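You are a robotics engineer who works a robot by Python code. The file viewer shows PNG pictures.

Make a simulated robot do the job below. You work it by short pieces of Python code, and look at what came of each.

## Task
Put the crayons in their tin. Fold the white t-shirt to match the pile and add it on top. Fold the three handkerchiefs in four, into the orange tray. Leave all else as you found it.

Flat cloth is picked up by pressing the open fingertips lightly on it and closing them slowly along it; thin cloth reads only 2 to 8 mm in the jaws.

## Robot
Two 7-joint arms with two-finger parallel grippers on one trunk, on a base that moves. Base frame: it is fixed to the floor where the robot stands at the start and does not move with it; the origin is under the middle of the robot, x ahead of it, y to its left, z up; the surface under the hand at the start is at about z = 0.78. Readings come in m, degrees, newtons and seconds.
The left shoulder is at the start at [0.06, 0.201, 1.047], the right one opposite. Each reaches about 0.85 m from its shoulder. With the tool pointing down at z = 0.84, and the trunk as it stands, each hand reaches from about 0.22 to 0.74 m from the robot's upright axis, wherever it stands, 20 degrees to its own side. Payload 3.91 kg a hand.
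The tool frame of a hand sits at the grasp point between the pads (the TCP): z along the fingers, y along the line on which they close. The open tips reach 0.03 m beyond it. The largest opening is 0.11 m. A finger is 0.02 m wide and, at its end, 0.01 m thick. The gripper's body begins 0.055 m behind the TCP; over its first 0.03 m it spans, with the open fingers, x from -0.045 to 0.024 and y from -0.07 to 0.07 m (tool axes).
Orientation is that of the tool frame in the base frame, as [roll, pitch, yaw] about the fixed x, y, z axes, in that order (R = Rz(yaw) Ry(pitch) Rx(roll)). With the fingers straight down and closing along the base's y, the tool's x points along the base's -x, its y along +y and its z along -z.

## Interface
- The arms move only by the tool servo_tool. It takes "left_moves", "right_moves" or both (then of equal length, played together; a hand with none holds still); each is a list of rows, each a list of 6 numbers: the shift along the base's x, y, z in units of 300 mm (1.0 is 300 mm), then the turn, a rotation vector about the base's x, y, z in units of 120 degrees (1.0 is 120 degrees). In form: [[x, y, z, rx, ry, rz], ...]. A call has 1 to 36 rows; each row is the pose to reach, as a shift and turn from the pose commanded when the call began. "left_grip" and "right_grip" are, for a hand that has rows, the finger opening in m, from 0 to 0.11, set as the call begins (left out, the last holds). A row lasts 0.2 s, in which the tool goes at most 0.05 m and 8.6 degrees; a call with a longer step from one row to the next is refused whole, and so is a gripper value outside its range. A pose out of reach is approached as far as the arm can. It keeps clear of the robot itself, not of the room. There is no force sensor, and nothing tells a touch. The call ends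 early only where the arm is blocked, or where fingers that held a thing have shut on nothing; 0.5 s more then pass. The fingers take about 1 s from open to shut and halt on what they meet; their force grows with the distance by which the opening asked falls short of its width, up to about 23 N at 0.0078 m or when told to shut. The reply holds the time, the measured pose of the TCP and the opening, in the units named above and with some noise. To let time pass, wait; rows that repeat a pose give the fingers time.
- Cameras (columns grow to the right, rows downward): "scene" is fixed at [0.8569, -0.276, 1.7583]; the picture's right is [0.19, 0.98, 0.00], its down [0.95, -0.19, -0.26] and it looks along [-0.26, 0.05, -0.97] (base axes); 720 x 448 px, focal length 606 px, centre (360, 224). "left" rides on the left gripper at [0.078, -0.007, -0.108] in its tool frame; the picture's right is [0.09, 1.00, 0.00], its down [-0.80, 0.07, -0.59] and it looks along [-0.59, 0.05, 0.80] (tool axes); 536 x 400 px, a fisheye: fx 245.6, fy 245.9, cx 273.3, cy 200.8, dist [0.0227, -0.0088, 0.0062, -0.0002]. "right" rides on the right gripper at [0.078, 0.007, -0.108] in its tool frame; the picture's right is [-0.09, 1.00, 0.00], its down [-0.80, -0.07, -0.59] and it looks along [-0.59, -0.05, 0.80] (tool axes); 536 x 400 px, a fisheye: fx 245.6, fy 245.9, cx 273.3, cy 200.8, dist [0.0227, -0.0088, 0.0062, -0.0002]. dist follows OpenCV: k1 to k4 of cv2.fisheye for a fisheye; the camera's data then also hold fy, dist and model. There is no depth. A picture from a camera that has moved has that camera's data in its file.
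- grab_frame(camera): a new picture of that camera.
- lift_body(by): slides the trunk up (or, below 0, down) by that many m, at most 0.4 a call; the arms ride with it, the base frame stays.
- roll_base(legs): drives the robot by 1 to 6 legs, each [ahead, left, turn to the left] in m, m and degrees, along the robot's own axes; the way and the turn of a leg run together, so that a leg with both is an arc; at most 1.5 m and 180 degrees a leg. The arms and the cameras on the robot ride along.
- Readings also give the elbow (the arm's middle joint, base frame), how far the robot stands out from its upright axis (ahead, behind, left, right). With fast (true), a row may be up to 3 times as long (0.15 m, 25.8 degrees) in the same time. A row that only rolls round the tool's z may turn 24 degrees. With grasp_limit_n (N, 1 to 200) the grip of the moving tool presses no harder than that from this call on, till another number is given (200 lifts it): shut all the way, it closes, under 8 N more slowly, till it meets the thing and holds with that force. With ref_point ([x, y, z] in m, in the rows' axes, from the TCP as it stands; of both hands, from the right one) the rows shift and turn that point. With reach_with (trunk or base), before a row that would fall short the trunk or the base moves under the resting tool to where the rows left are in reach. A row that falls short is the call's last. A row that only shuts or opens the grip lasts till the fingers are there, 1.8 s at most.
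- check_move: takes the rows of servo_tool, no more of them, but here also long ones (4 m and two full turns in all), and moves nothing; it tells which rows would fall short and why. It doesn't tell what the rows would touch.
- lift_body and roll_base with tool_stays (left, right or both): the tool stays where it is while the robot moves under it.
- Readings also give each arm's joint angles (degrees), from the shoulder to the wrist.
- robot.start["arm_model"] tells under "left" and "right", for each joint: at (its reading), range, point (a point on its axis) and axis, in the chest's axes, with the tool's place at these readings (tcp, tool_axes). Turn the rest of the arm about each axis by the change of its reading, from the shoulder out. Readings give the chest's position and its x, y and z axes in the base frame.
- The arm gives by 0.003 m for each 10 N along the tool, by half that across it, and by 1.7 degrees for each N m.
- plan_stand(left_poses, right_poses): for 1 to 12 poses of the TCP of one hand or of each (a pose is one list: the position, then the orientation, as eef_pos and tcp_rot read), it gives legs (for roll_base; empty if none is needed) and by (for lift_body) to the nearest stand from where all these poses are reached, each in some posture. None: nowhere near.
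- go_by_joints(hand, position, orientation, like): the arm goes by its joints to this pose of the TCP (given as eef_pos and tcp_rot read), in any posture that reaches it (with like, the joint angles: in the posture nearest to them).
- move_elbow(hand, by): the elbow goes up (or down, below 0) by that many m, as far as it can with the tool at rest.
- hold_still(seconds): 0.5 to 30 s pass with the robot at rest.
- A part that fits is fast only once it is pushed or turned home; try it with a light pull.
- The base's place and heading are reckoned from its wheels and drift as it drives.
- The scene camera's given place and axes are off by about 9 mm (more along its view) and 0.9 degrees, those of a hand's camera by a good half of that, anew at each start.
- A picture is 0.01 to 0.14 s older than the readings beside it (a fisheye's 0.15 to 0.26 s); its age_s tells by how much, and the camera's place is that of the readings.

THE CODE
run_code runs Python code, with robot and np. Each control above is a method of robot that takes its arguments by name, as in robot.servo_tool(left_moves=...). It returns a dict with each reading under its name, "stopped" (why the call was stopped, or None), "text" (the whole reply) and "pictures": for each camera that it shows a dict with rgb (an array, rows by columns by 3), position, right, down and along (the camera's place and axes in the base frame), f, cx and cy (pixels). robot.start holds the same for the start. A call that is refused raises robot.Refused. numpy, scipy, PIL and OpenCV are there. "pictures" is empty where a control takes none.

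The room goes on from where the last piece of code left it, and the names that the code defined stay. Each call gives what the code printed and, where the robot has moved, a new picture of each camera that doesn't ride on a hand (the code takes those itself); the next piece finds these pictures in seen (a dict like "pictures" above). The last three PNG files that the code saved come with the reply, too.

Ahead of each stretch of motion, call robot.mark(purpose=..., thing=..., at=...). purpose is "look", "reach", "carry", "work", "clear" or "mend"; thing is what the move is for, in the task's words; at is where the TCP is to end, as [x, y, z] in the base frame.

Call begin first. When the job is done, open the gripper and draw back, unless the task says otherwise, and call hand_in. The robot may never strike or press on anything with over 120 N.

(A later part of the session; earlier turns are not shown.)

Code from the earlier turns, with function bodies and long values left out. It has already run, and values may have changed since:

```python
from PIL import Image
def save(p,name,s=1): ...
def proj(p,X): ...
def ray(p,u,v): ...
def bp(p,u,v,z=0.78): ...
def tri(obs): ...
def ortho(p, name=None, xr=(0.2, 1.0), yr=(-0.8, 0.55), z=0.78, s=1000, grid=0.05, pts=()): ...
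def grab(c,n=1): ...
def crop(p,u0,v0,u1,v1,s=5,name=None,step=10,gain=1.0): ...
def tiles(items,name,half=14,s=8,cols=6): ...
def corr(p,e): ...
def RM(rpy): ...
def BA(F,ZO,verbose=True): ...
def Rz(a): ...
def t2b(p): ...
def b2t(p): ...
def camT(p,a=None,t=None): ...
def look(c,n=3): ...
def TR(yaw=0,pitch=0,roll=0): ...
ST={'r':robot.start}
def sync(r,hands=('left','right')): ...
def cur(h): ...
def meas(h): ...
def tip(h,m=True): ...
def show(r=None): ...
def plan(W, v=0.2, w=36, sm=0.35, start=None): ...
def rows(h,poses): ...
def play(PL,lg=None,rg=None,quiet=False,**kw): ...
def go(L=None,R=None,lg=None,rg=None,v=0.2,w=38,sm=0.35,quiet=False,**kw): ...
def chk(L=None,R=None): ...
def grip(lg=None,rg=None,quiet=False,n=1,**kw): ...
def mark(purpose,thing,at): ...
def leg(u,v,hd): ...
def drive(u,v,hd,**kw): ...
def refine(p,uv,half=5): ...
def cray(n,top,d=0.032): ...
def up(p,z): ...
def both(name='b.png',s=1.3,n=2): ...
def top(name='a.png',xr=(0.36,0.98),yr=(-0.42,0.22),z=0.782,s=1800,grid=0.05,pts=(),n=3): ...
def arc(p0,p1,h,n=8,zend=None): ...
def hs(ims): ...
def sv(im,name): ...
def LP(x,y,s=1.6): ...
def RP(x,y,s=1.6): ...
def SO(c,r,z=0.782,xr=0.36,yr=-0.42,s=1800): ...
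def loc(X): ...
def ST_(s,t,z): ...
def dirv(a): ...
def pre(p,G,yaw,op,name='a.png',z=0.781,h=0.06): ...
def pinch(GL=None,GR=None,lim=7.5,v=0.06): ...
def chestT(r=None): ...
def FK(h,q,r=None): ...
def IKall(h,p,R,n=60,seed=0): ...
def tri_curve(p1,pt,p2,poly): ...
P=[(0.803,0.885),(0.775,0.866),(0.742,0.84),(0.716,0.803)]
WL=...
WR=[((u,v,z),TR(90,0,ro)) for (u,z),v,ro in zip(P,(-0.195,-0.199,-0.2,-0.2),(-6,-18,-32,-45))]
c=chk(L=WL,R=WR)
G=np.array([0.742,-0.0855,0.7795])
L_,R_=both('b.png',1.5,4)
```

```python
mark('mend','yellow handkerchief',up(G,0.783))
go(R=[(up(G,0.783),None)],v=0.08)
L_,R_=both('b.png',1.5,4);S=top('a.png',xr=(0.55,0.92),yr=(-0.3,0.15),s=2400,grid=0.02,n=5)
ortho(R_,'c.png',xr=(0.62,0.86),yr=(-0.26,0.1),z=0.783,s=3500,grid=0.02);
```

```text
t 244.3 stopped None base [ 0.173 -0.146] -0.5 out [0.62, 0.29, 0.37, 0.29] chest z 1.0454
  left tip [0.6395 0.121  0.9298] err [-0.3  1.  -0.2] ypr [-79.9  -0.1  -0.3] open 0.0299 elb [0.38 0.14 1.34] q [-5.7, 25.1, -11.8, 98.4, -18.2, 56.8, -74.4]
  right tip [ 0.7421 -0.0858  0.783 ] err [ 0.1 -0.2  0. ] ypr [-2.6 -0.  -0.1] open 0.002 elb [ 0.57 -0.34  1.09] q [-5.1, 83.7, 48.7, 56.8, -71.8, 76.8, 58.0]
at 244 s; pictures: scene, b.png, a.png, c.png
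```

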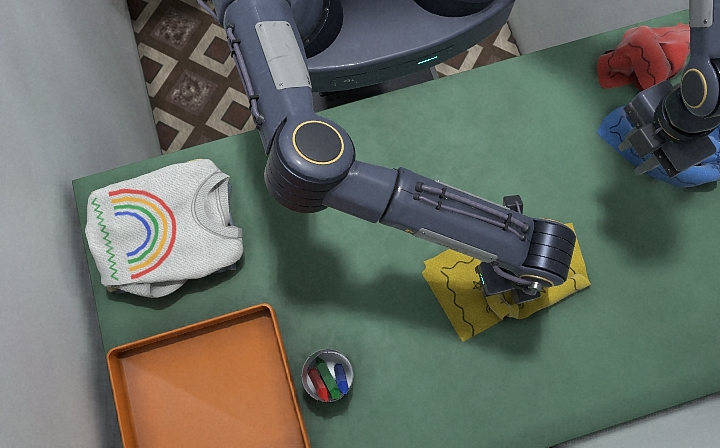

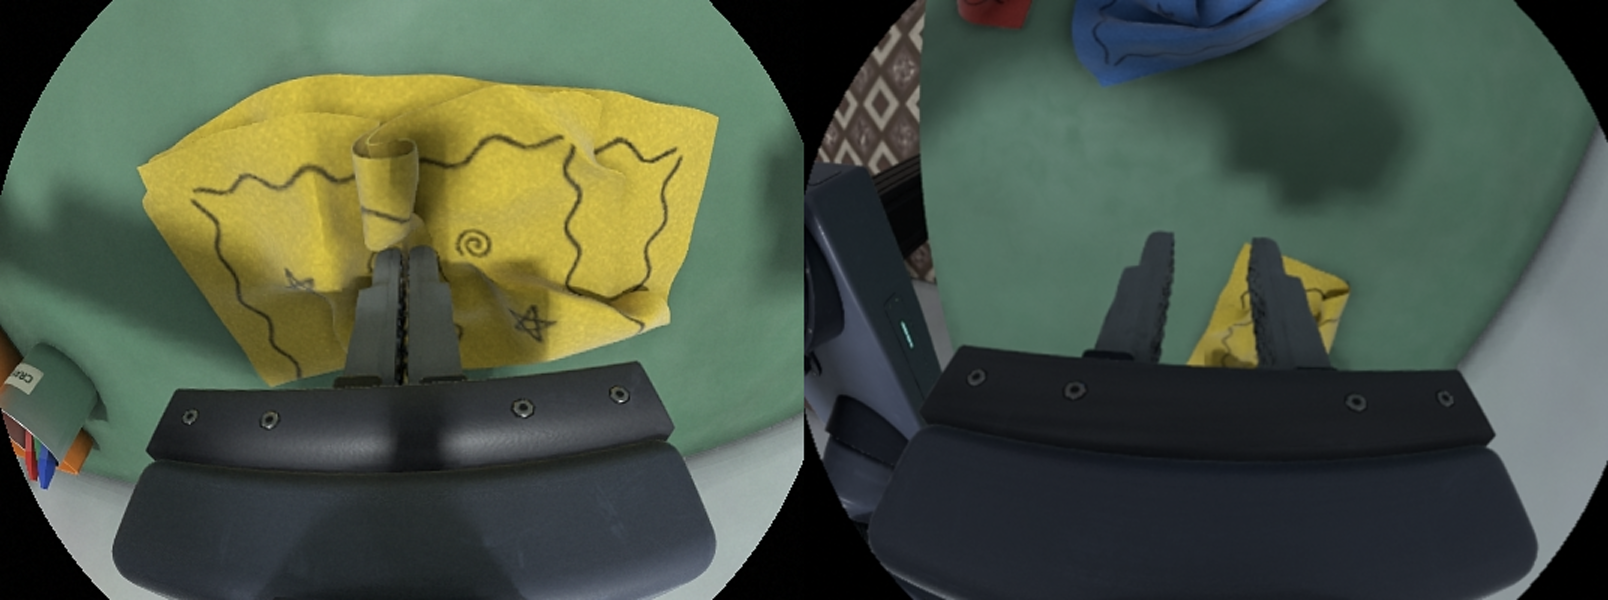

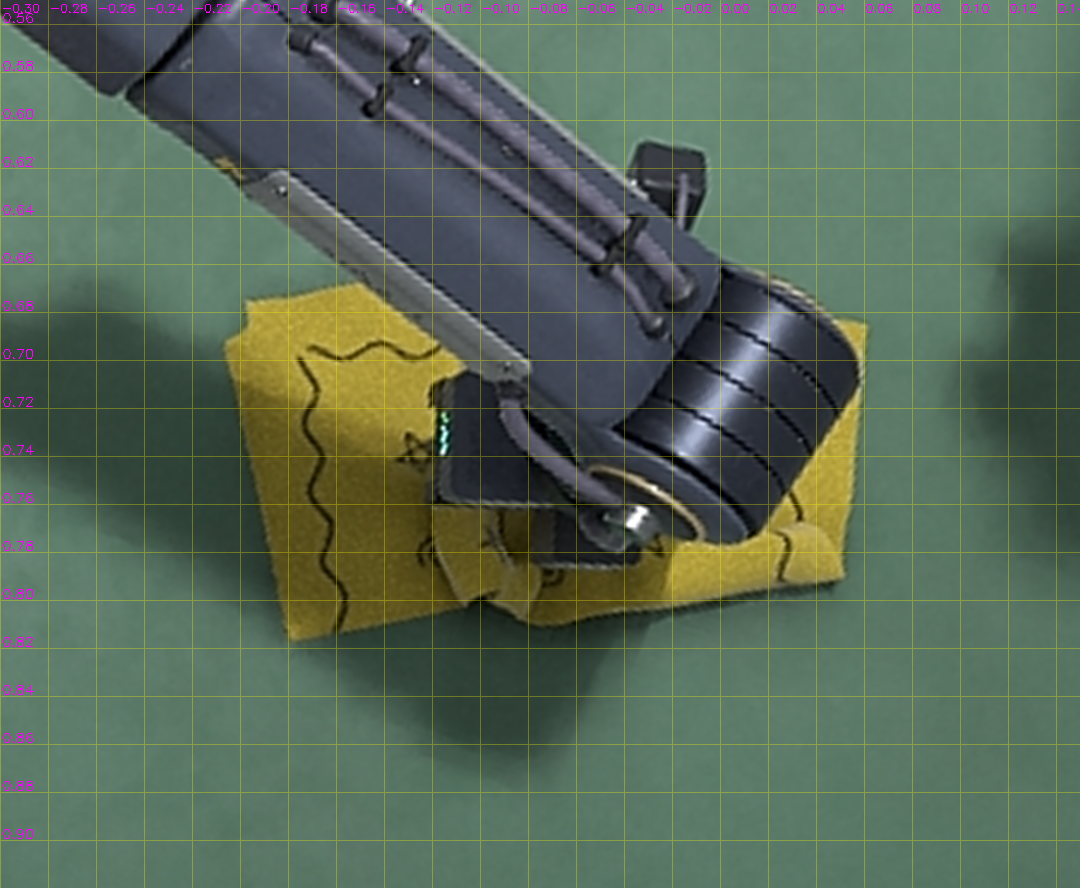

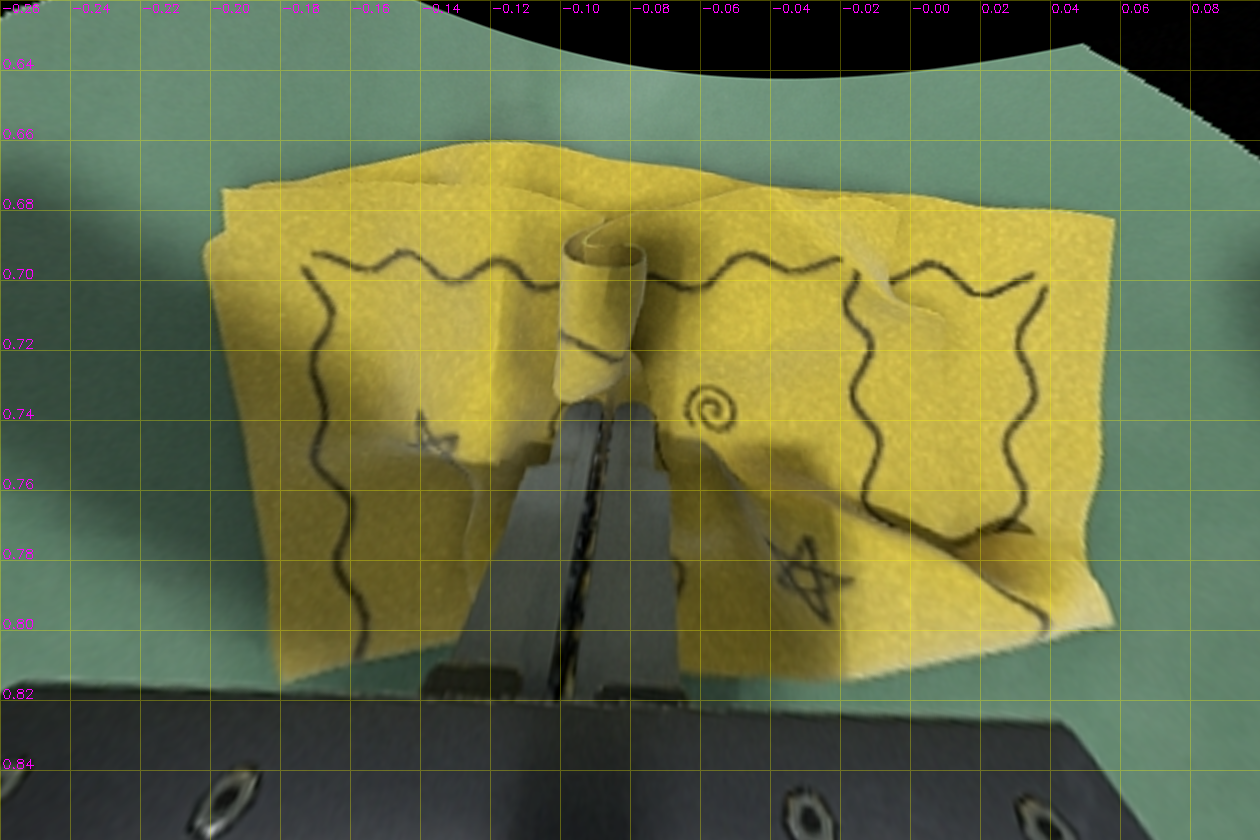

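```python
GA=np.array([0.700,-0.033,0.7798]);GB=np.array([0.699,-0.178,0.7798])
mark('mend','yellow handkerchief',GB)
grip(rg=0.027,quiet=True)
WL=[((0.65,0.11,0.92),TR(-82,2)),((0.68,0.04,0.87),TR(-88,6)),(up(GA,0.812),TR(-90,10))]
WR=[(up(G,0.83),TR(0)),((0.715,-0.17,0.845),TR(50,5)),(up(GB,0.812),TR(90,10))]
c=chk(L=WL,R=WR)
if 'every row is in reach' in c['text']:
    go(L=WL,R=WR,lg=0.026,v=0.18)
    L_,R_=both('b.png',1.5,4)
    pre(L_,GA,-90,0.026,'a.png',z=0.783,h=0.06);pre(R_,GB,90,0.027,'c.png',z=0.783,h=0.06)
    sv(hs([np.array(Image.open('c.png')),np.array(Image.open('a.png'))]),'a.png')
```

```text
14 every row is in reach
t 248.8 stopped None base [ 0.173 -0.146] -0.5 out [0.58, 0.29, 0.31, 0.41] chest z 1.0454
  left tip [ 0.6995 -0.0334  0.8121] err [-0.4 -0.5  0.2] ypr [-90.    9.8  -0.2] open 0.0261 elb [0.49 0.09 1.26] q [-7.8, 49.8, -4.1, 88.9, -10.4, 42.8, -76.7]
  right tip [ 0.6989 -0.1788  0.8115] err [-0.1 -0.8 -0.5] ypr [90.2 10.   0. ] open 0.027 elb [ 0.54 -0.48  1.1 ] q [19.2, 74.2, 60.5, 84.4, -75.1, 72.1, -32.4]
at 249 s; pictures: scene, b.png, c.png, a.png
```

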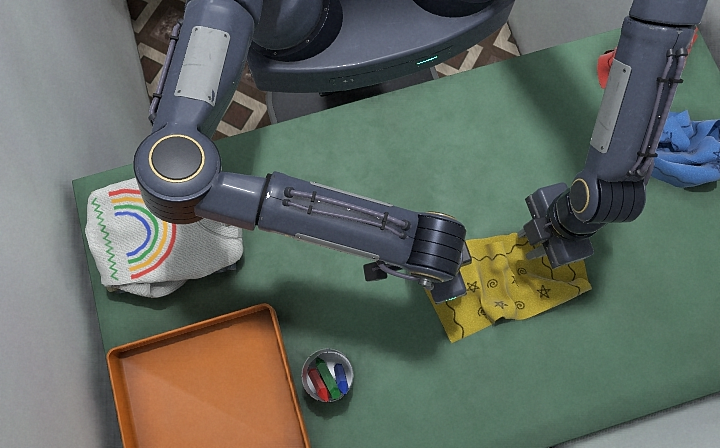

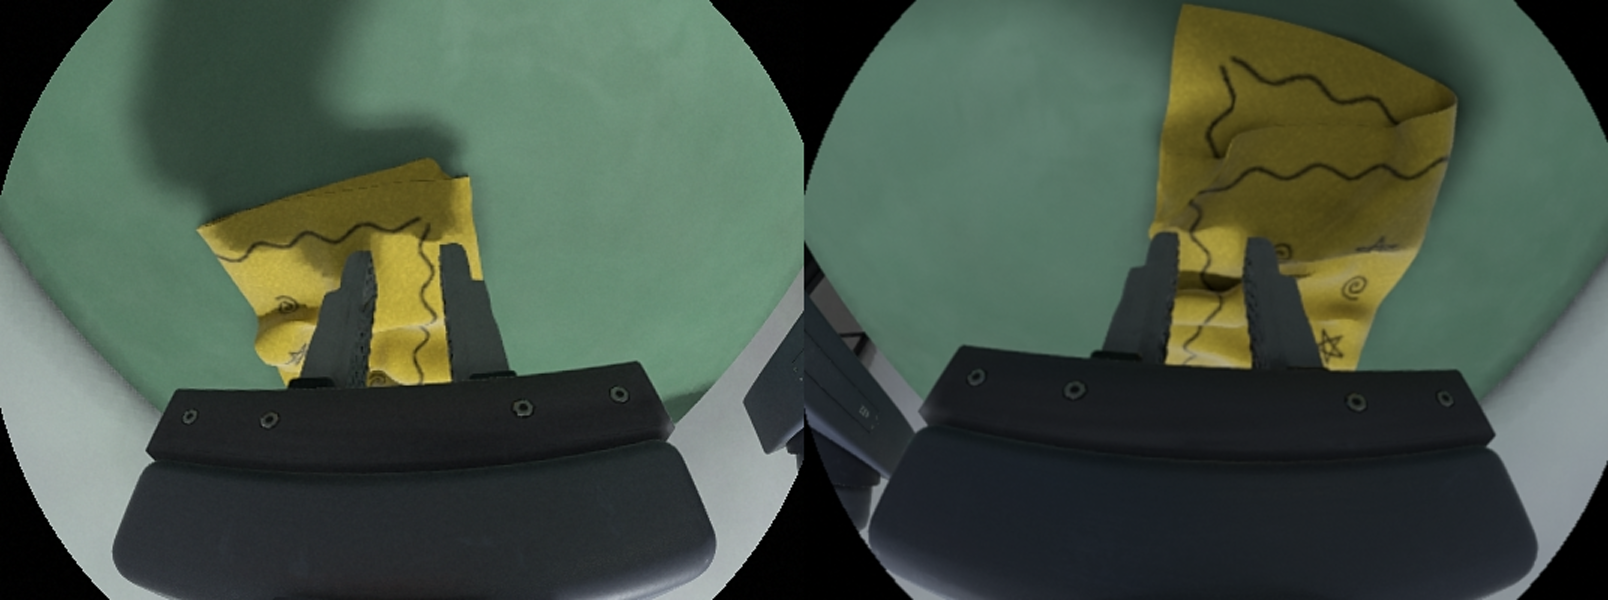

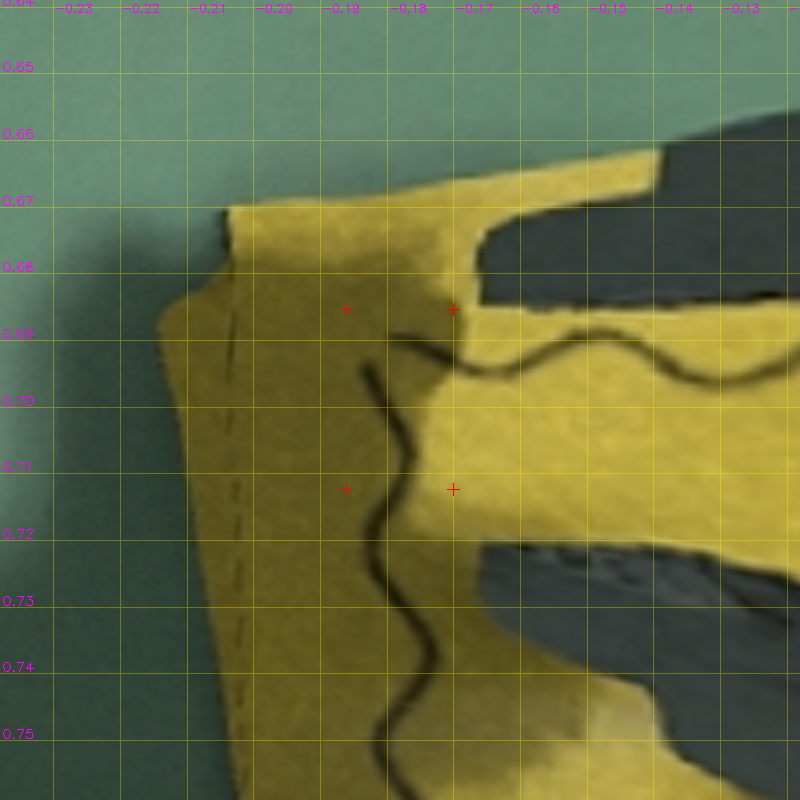

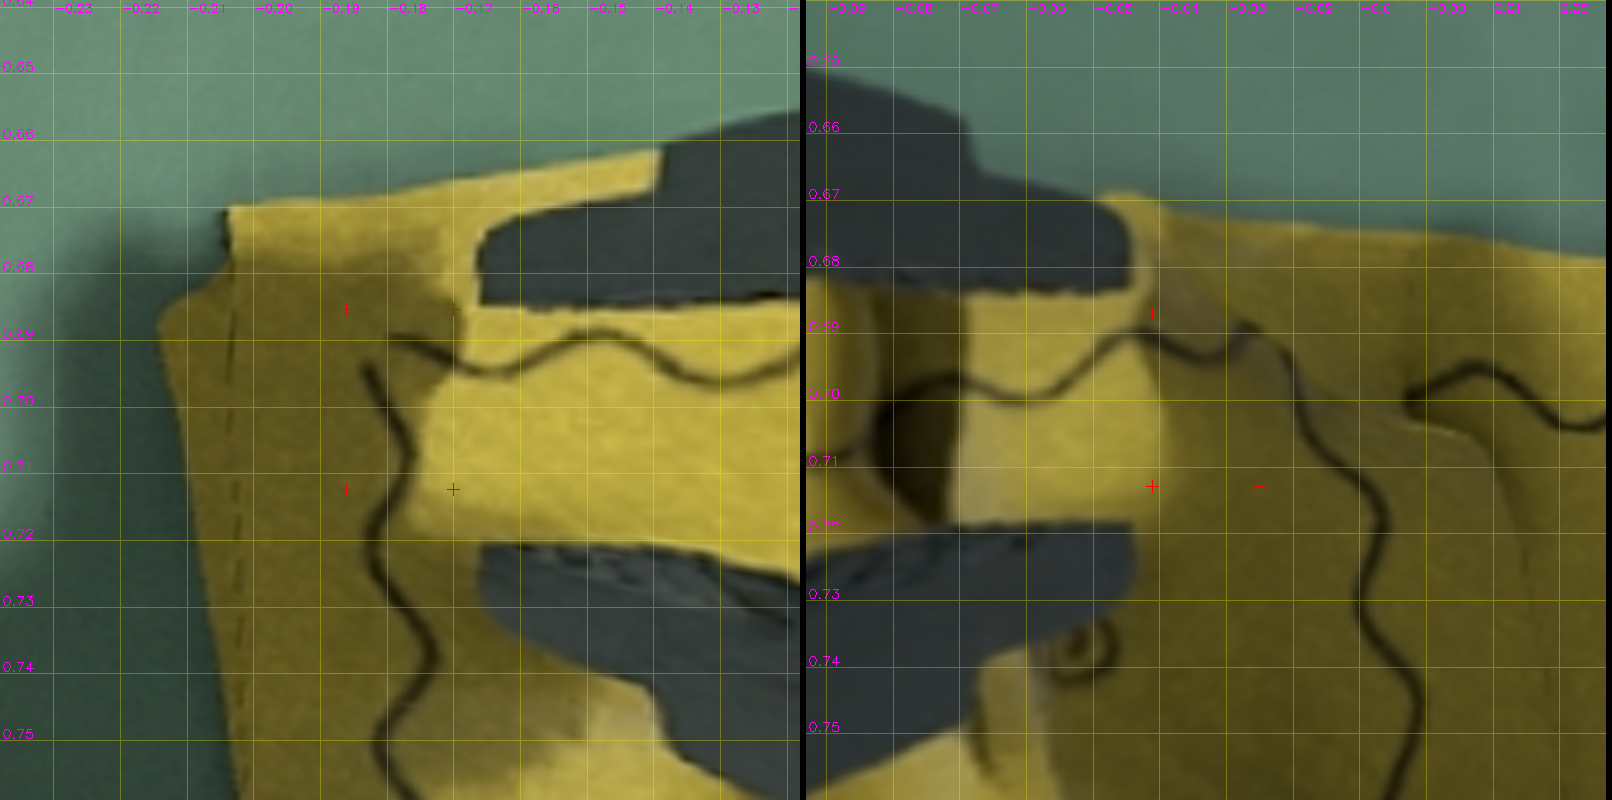

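```python
GA=np.array([0.697,-0.039,0.7798]);GB=np.array([0.694,-0.186,0.7798])
go(L=[(up(GA,0.795),TR(-90,3))],R=[(up(GB,0.795),TR(90,3))],v=0.08,quiet=True)
pinch(GA,GB)
mark('mend','yellow handkerchief',(0.67,-0.2,1.06))
go(L=[((0.70,-0.02,0.83),None)],R=[((0.70,-0.2,0.83),None)],v=0.1,grasp_limit_n=16,quiet=True)
L_,R_=both('b.png',1.5,3);S=top('a.png',xr=(0.55,0.92),yr=(-0.3,0.15),s=2400,grid=0.02,n=3)
```

```text
press [np.float64(2.3), np.float64(2.5)] [array([ 0.6969, -0.0386,  0.7821]), array([ 0.6938, -0.1866,  0.7823])]
open 0.0 0.0
at 258 s; pictures: scene, b.png, a.png
```

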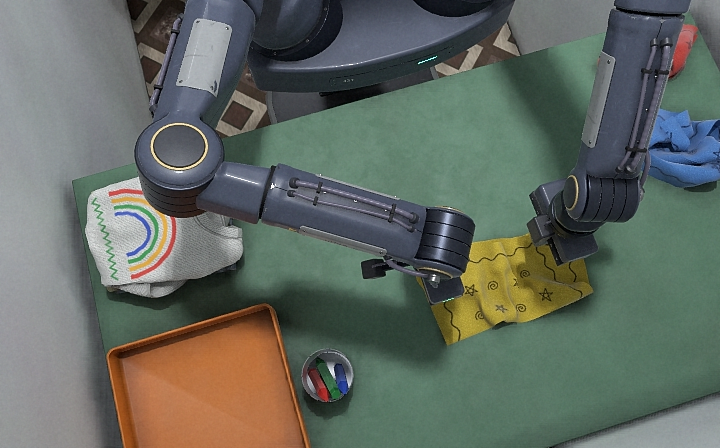

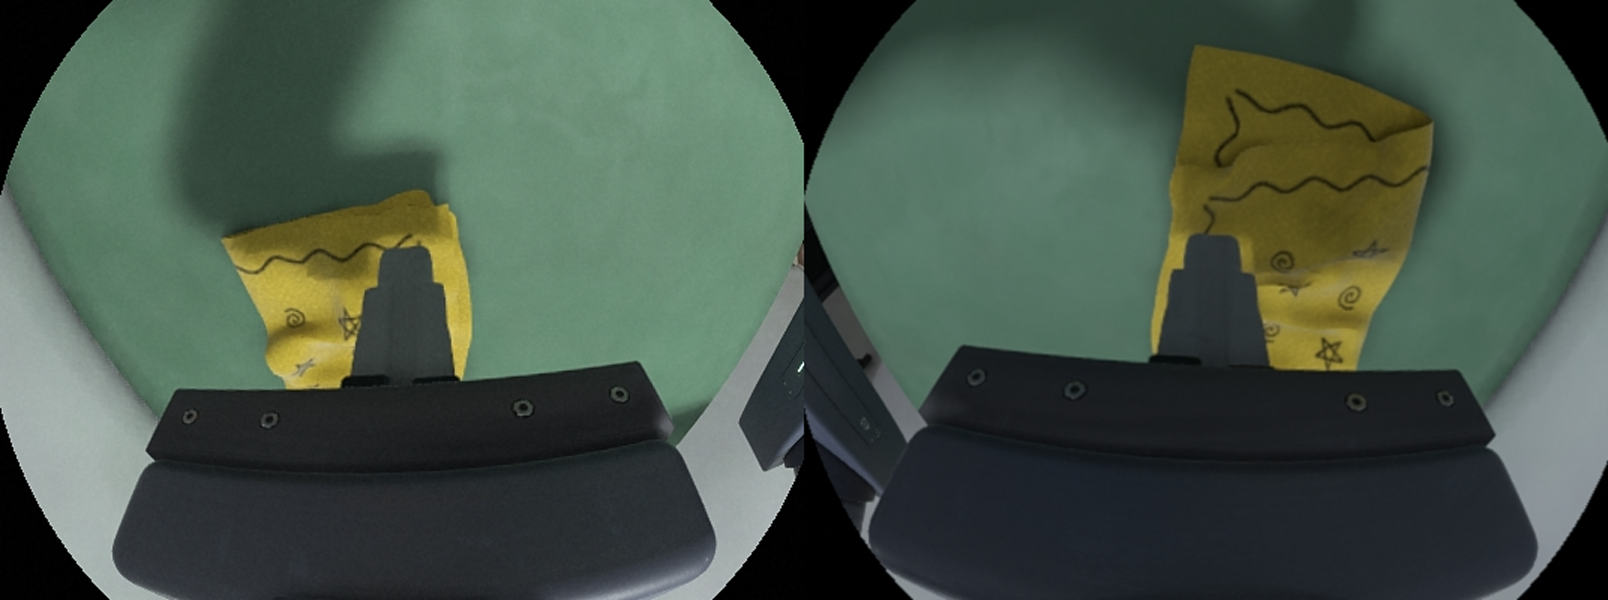

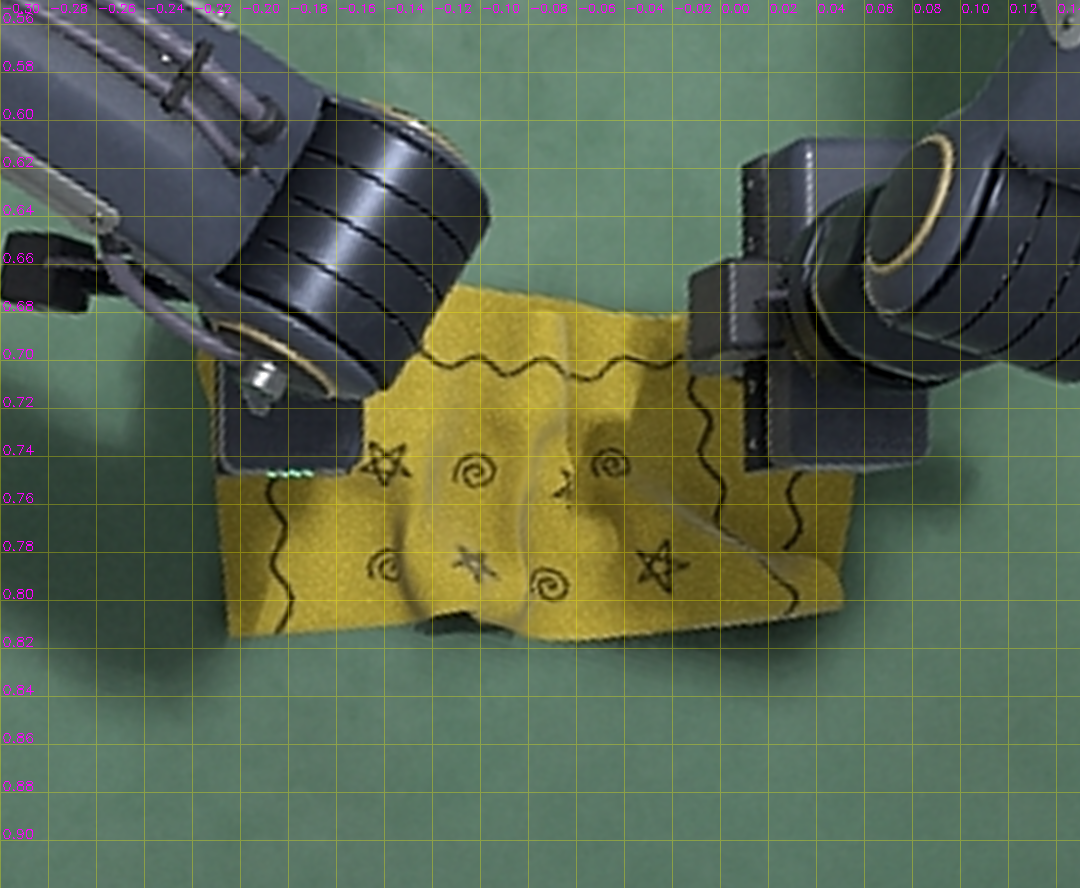

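```python
a=ortho(R_,None,xr=(0.65,0.84),yr=(-0.25,-0.10),z=0.782,s=4500,grid=0.01)
b=ortho(L_,None,xr=(0.65,0.84),yr=(-0.08,0.08),z=0.782,s=4500,grid=0.01)
sv(np.clip(255*(hs([a,b])/255.)**0.7,0,255).astype(np.uint8),'a.png')
```

```text
at 258 s; pictures: a.png
```

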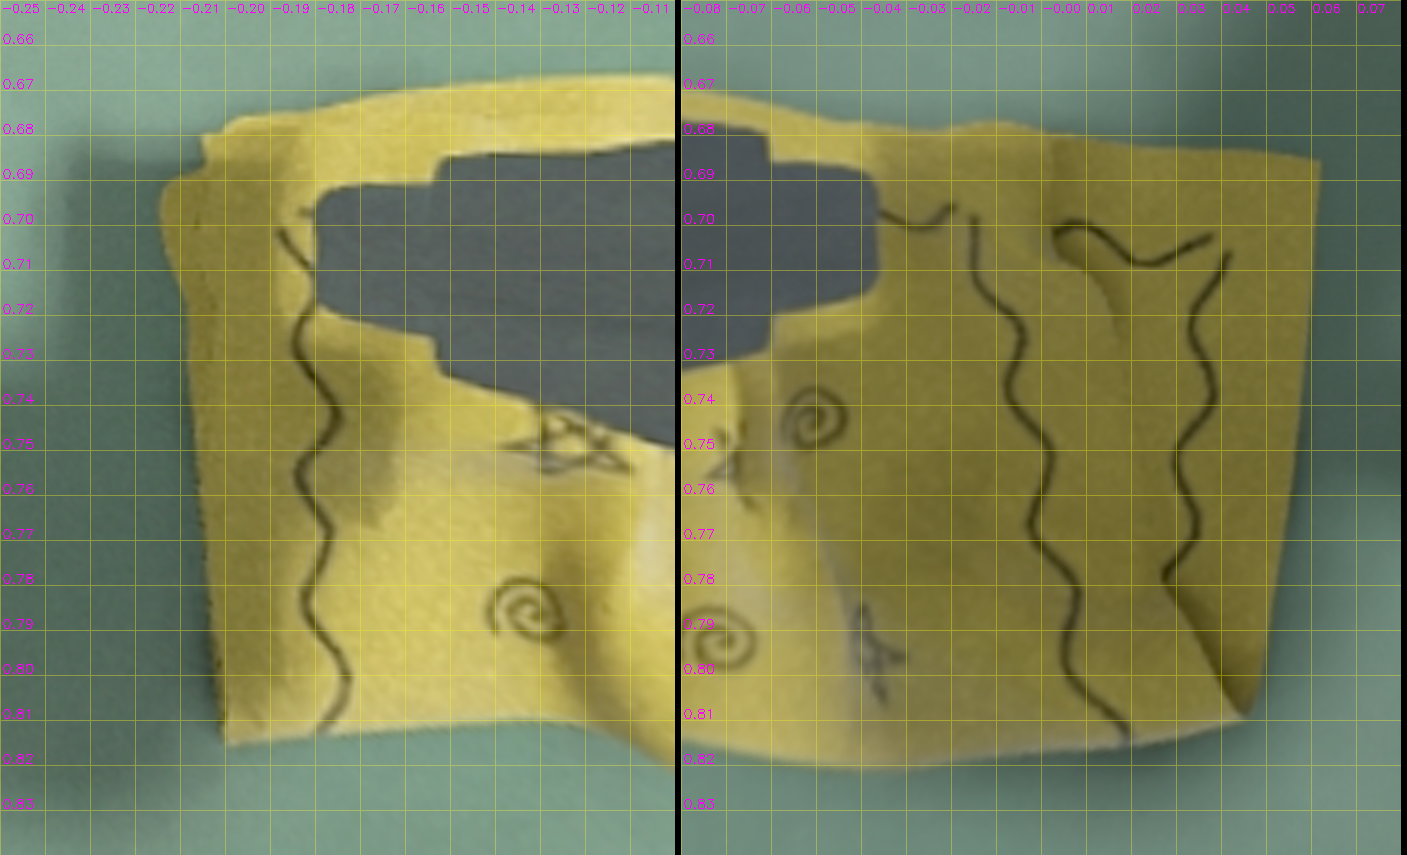

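```python
zc=0.7808
mark('mend','yellow handkerchief',(0.722,0.03,zc))
go(L=[((0.722,-0.022,0.80),TR(-90,0)),((0.722,-0.022,zc),None)],R=[((0.755,-0.185,0.80),TR(90,0)),((0.755,-0.185,zc),None)],v=0.1,quiet=True)
print([np.round((meas(h)[0]-cur(h)[0])[2]*1000,1) for h in('left','right')])
go(L=[((0.722,0.028,zc),None)],R=[((0.755,-0.203,zc),None)],v=0.05,quiet=True)
L_,R_=both('b.png',1.5,3);S=top('a.png',xr=(0.55,0.92),yr=(-0.3,0.15),s=2400,grid=0.02,n=3)
a=ortho(R_,None,xr=(0.65,0.84),yr=(-0.25,-0.10),z=0.782,s=4500,grid=0.01)
b=ortho(L_,None,xr=(0.65,0.84),yr=(-0.08,0.08),z=0.782,s=4500,grid=0.01)
sv(np.clip(255*(hs([a,b])/255.)**0.7,0,255).astype(np.uint8),'c.png')
```

```text
[np.float64(0.8), np.float64(1.0)]
at 261 s; pictures: scene, b.png, a.png, c.png
```

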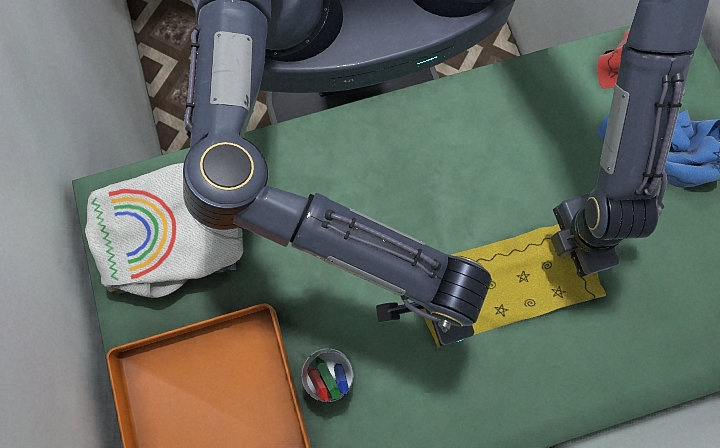

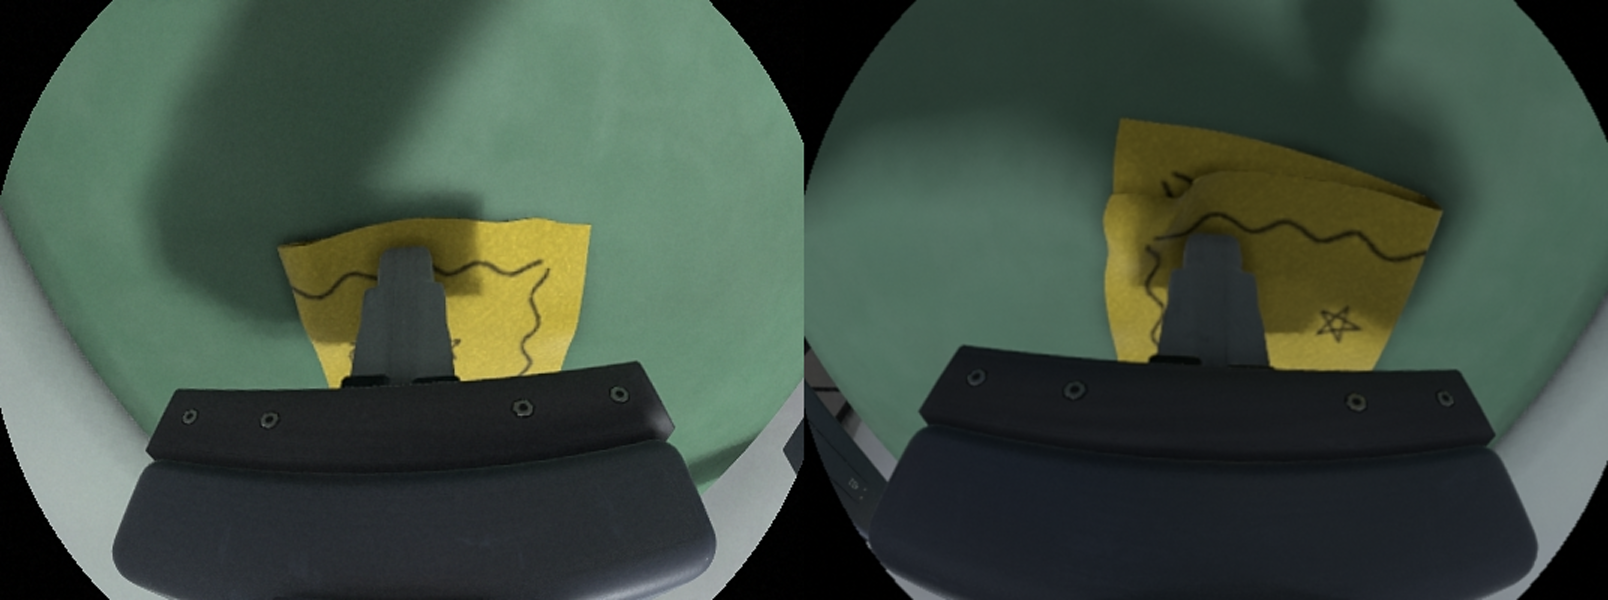

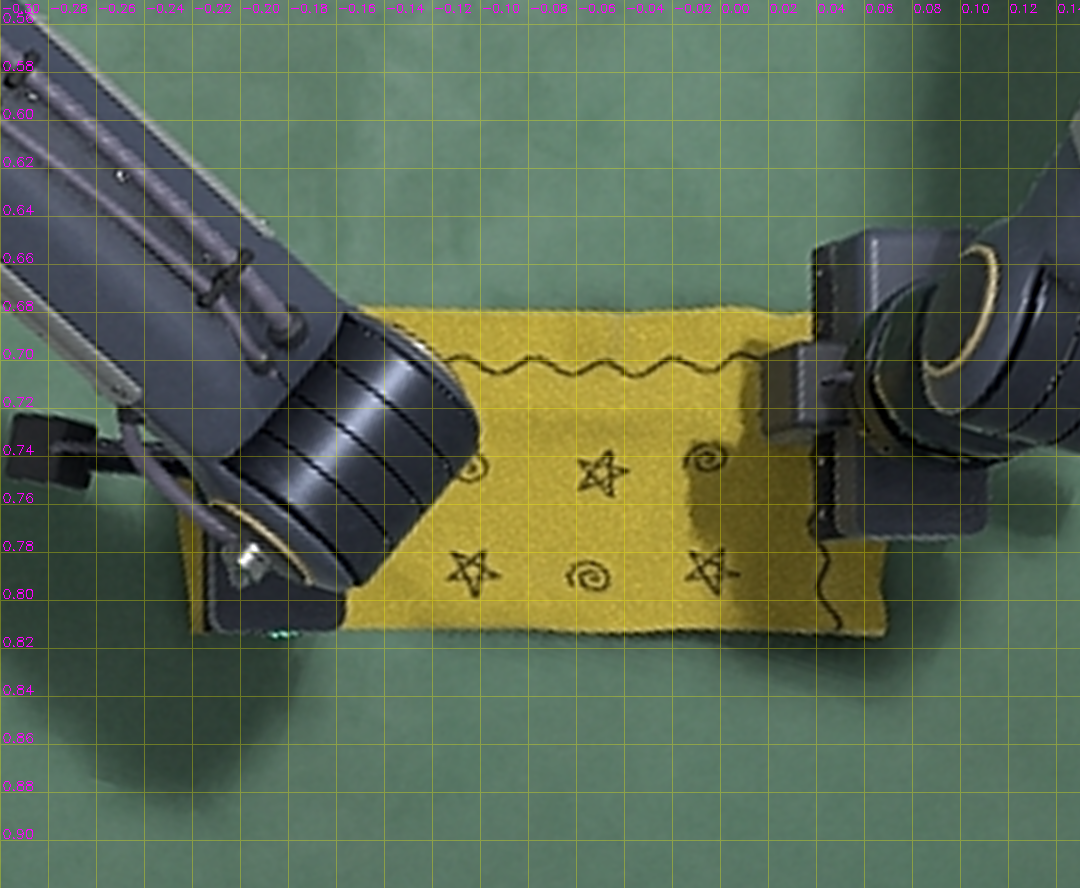

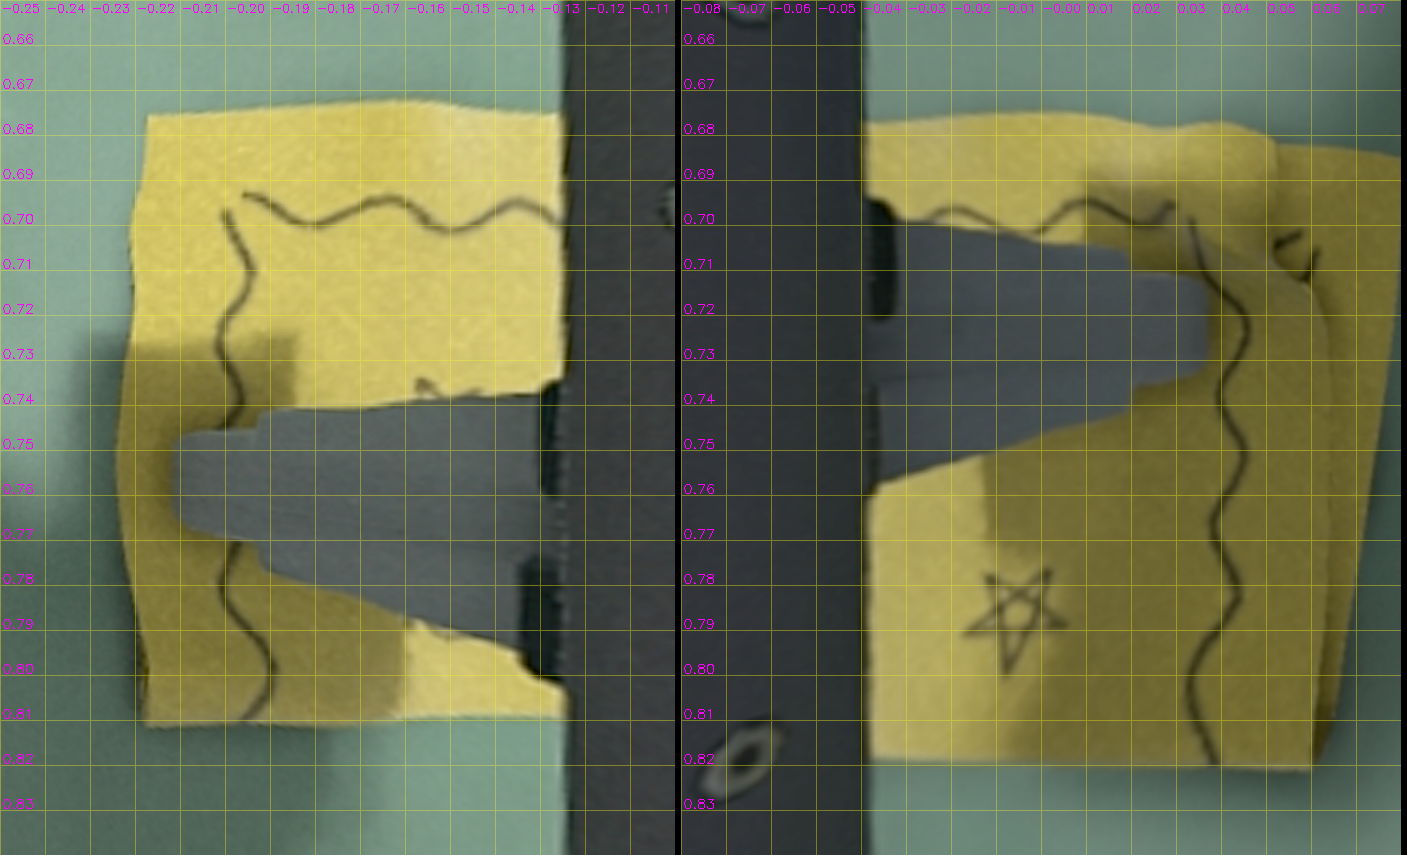

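```python
G=np.array([0.745,-0.206,0.7792])
mark('reach','yellow handkerchief',G)
go(L=[((0.722,0.028,0.80),None),((0.70,0.06,0.86),TR(-75)),((0.64,0.13,0.93),TR(-45))],
   R=[((0.755,-0.203,0.797),None),((0.75,-0.205,0.812),TR(45)),(up(G,0.80),TR(0,0,1.3))],v=0.16,quiet=True)
grip(rg=0.04,quiet=True)
R_=look('right',4);pre(R_,G,0,0.04,'a.png',z=0.782,h=0.075);show()
```

```text
t 265.2 stopped None base [ 0.173 -0.146] -0.5 out [0.62, 0.29, 0.36, 0.37] chest z 1.0458
  left tip [0.6399 0.1302 0.93  ] err [0.1 0.3 0. ] ypr [-45.2  -0.1  -0.3] open 0.0 elb [0.38 0.12 1.34] q [-13.6, 26.2, -24.3, 97.9, -11.3, 55.7, -46.7]
  right tip [ 0.7452 -0.2059  0.8001] err [0.3 0.1 0.1] ypr [-0.2 -0.2  1.3] open 0.04 elb [ 0.55 -0.44  1.11] q [11.5, 74.0, 50.9, 71.0, -71.8, 75.1, 50.2]
at 265 s; pictures: scene, a.png
```

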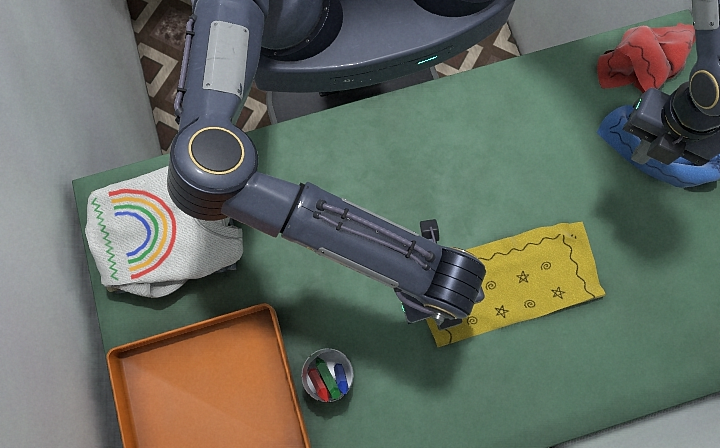

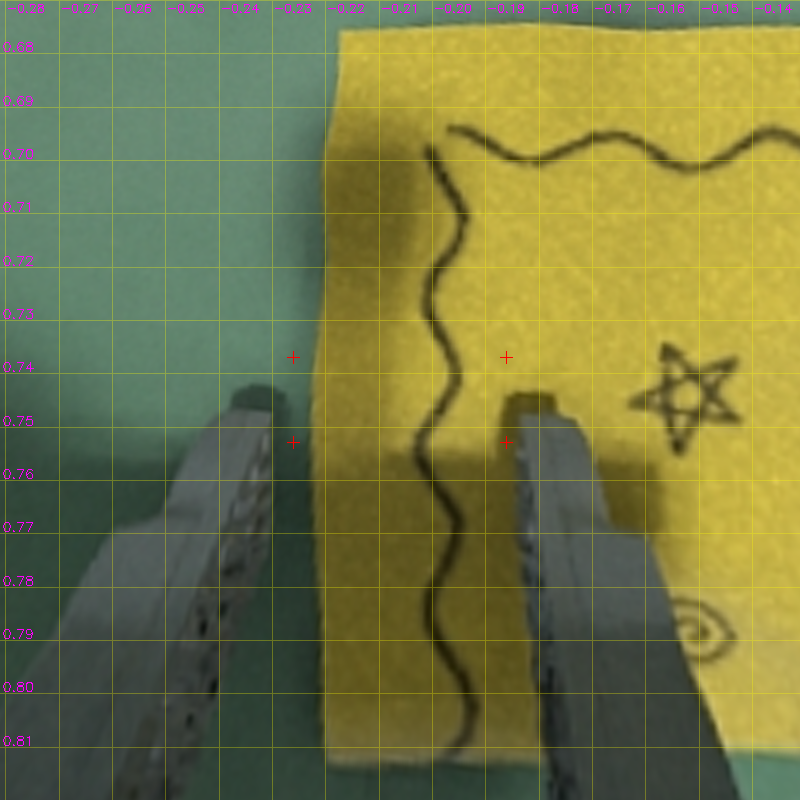

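```python
G=np.array([0.744,-0.206,0.7793])
go(R=[(G,None)],v=0.05,quiet=True);print('press',np.round((meas('right')[0]-cur('right')[0])[2]*1000,1),tip('right'))
r=go(R=[(G+[0,0.014,0],None)],rg=0.0,grasp_limit_n=7.5,v=0.012,quiet=True);print(ST['r']['clock'],ST['r']['right_opening'])
R_=look('right',3);crop(R_,170,60,400,260,4,'a.png',gain=1.3);show()
```

```text
press 1.5 [ 0.74438435 -0.20571489  0.780809  ]
270.8 0.0023
t 270.8 stopped None base [ 0.173 -0.146] -0.5 out [0.62, 0.29, 0.36, 0.36] chest z 1.0458
  left tip [0.6398 0.1302 0.93  ] err [-0.   0.3  0. ] ypr [-45.2  -0.1  -0.3] open 0.0 elb [0.38 0.12 1.34] q [-13.5, 26.2, -24.3, 97.9, -11.3, 55.7, -46.7]
  right tip [ 0.7446 -0.1935  0.7813] err [ 0.7 -1.6  2. ] ypr [-0.2 -0.1  1.5] open 0.0023 elb [ 0.55 -0.43  1.1 ] q [10.1, 76.0, 49.0, 70.0, -72.1, 72.9, 51.0]
at 271 s; pictures: scene, a.png
```

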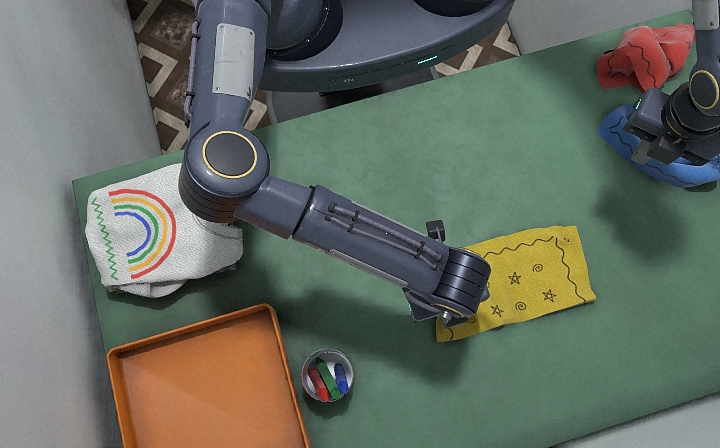

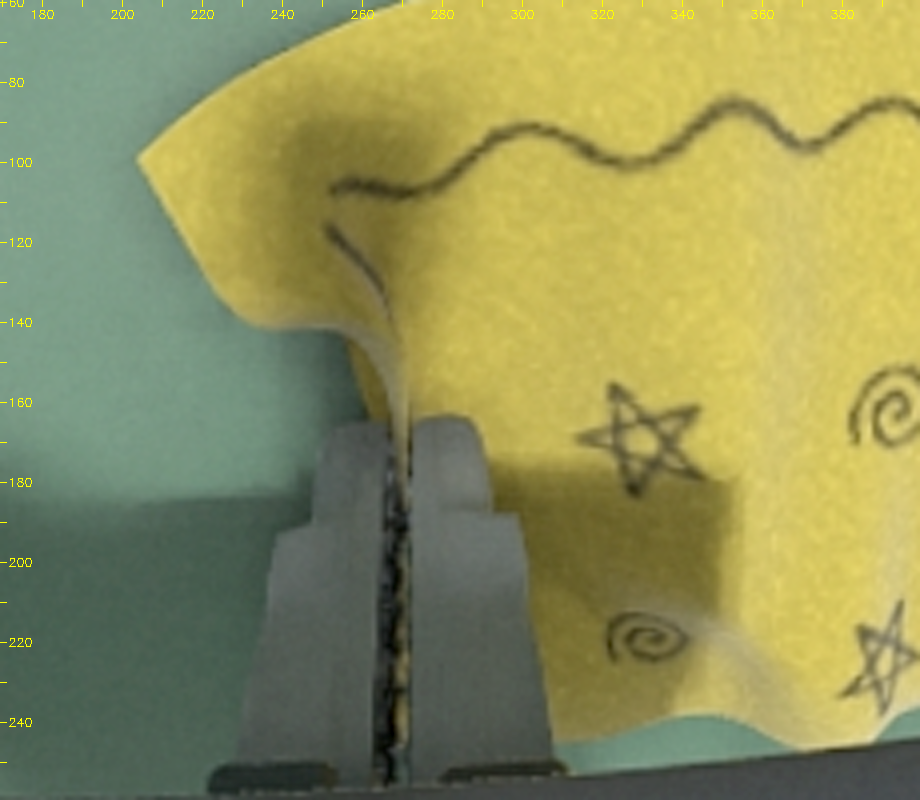

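```python
mark('carry','yellow handkerchief',(0.744,-0.205,0.815))
go(R=[((0.744,-0.205,0.812),TR(0))],v=0.08,grasp_limit_n=16,quiet=True)
R_=look('right',4);crop(R_,170,60,400,260,4,'a.png',gain=1.3);S=top('c.png',xr=(0.62,0.87),yr=(-0.3,0.12),s=3000,grid=0.02,n=3);show()
```

```text
t 272.2 stopped None base [ 0.173 -0.146] -0.5 out [0.62, 0.29, 0.36, 0.37] chest z 1.0458
  left tip [0.6399 0.1302 0.93  ] err [0.1 0.3 0. ] ypr [-45.2  -0.1  -0.3] open 0.0 elb [0.38 0.12 1.34] q [-13.6, 26.2, -24.3, 97.9, -11.3, 55.7, -46.7]
  right tip [ 0.7444 -0.2054  0.8117] err [ 0.4 -0.4 -0.3] ypr [-0.2 -0.1  0.1] open 0.002 elb [ 0.55 -0.44  1.12] q [10.4, 72.7, 50.7, 71.0, -71.3, 76.5, 50.7]
at 272 s; pictures: scene, a.png, c.png
```

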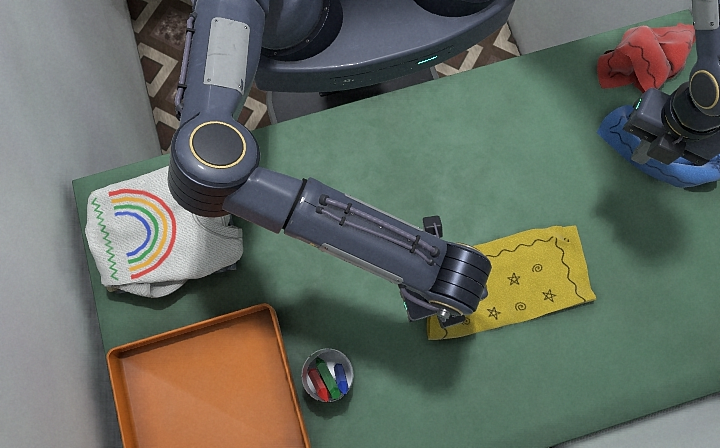

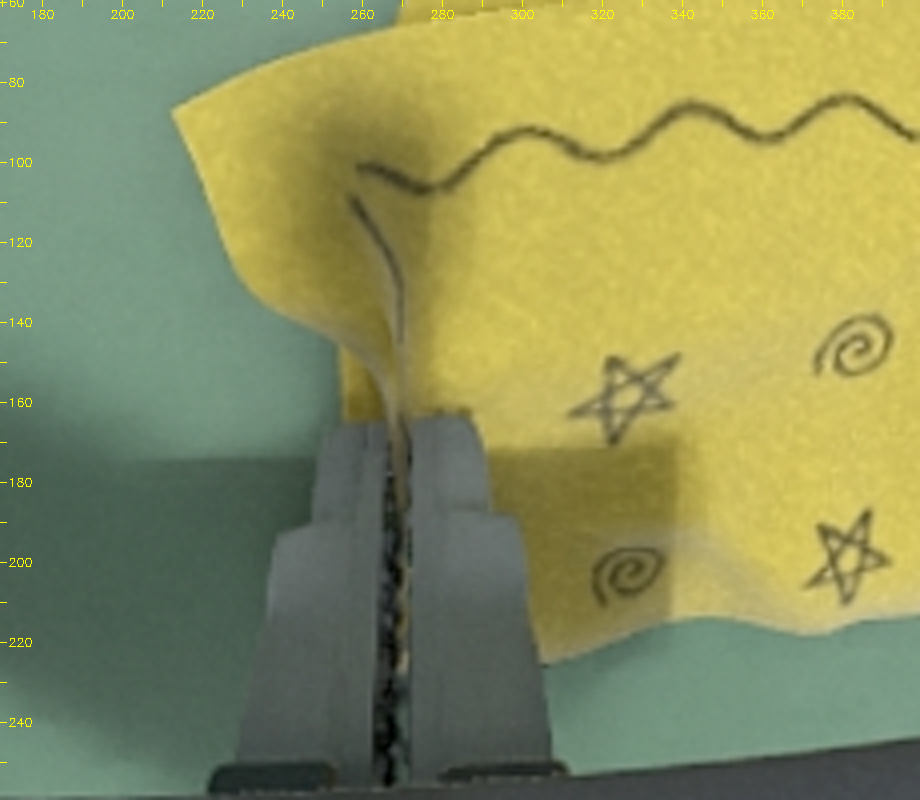

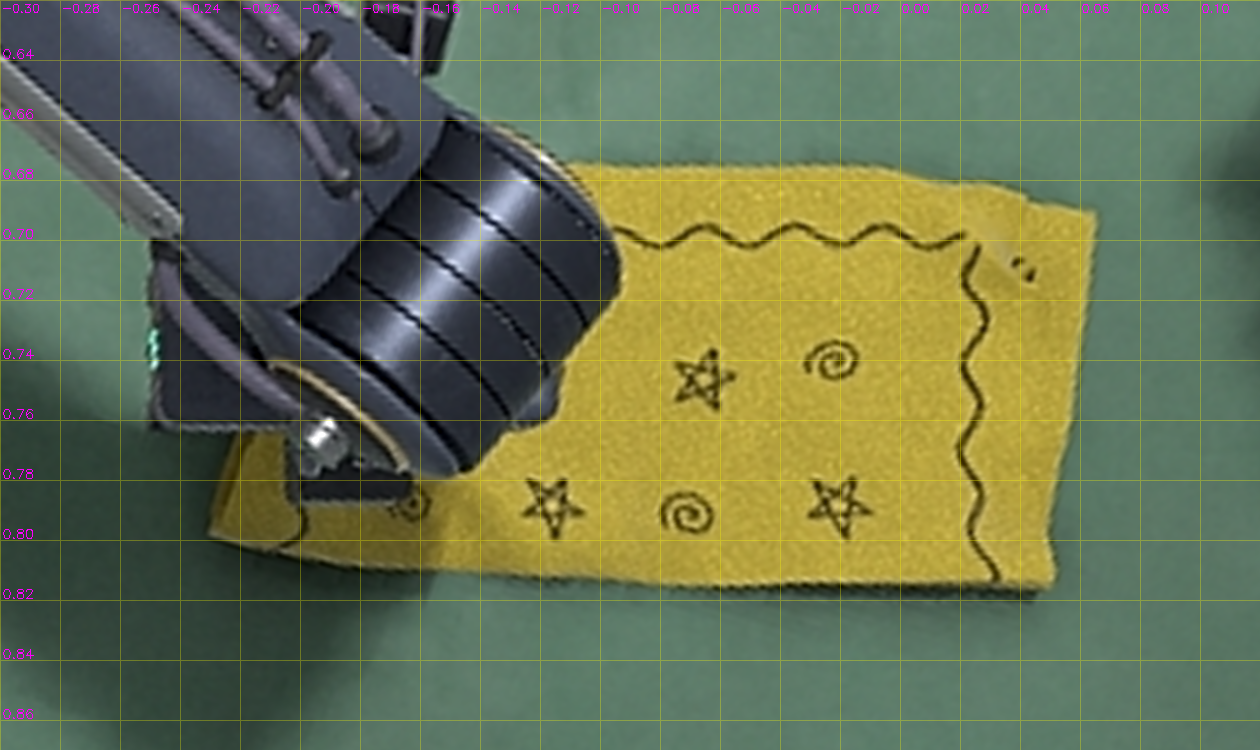

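```python
R_=look('right',6);crop(R_,150,0,536,260,4,'a.png',gain=1.0)
L_=look('left',6);crop(L_,0,0,536,400,2,'b.png',gain=1.2,step=20);
```

```text
at 272 s; pictures: a.png, b.png
```

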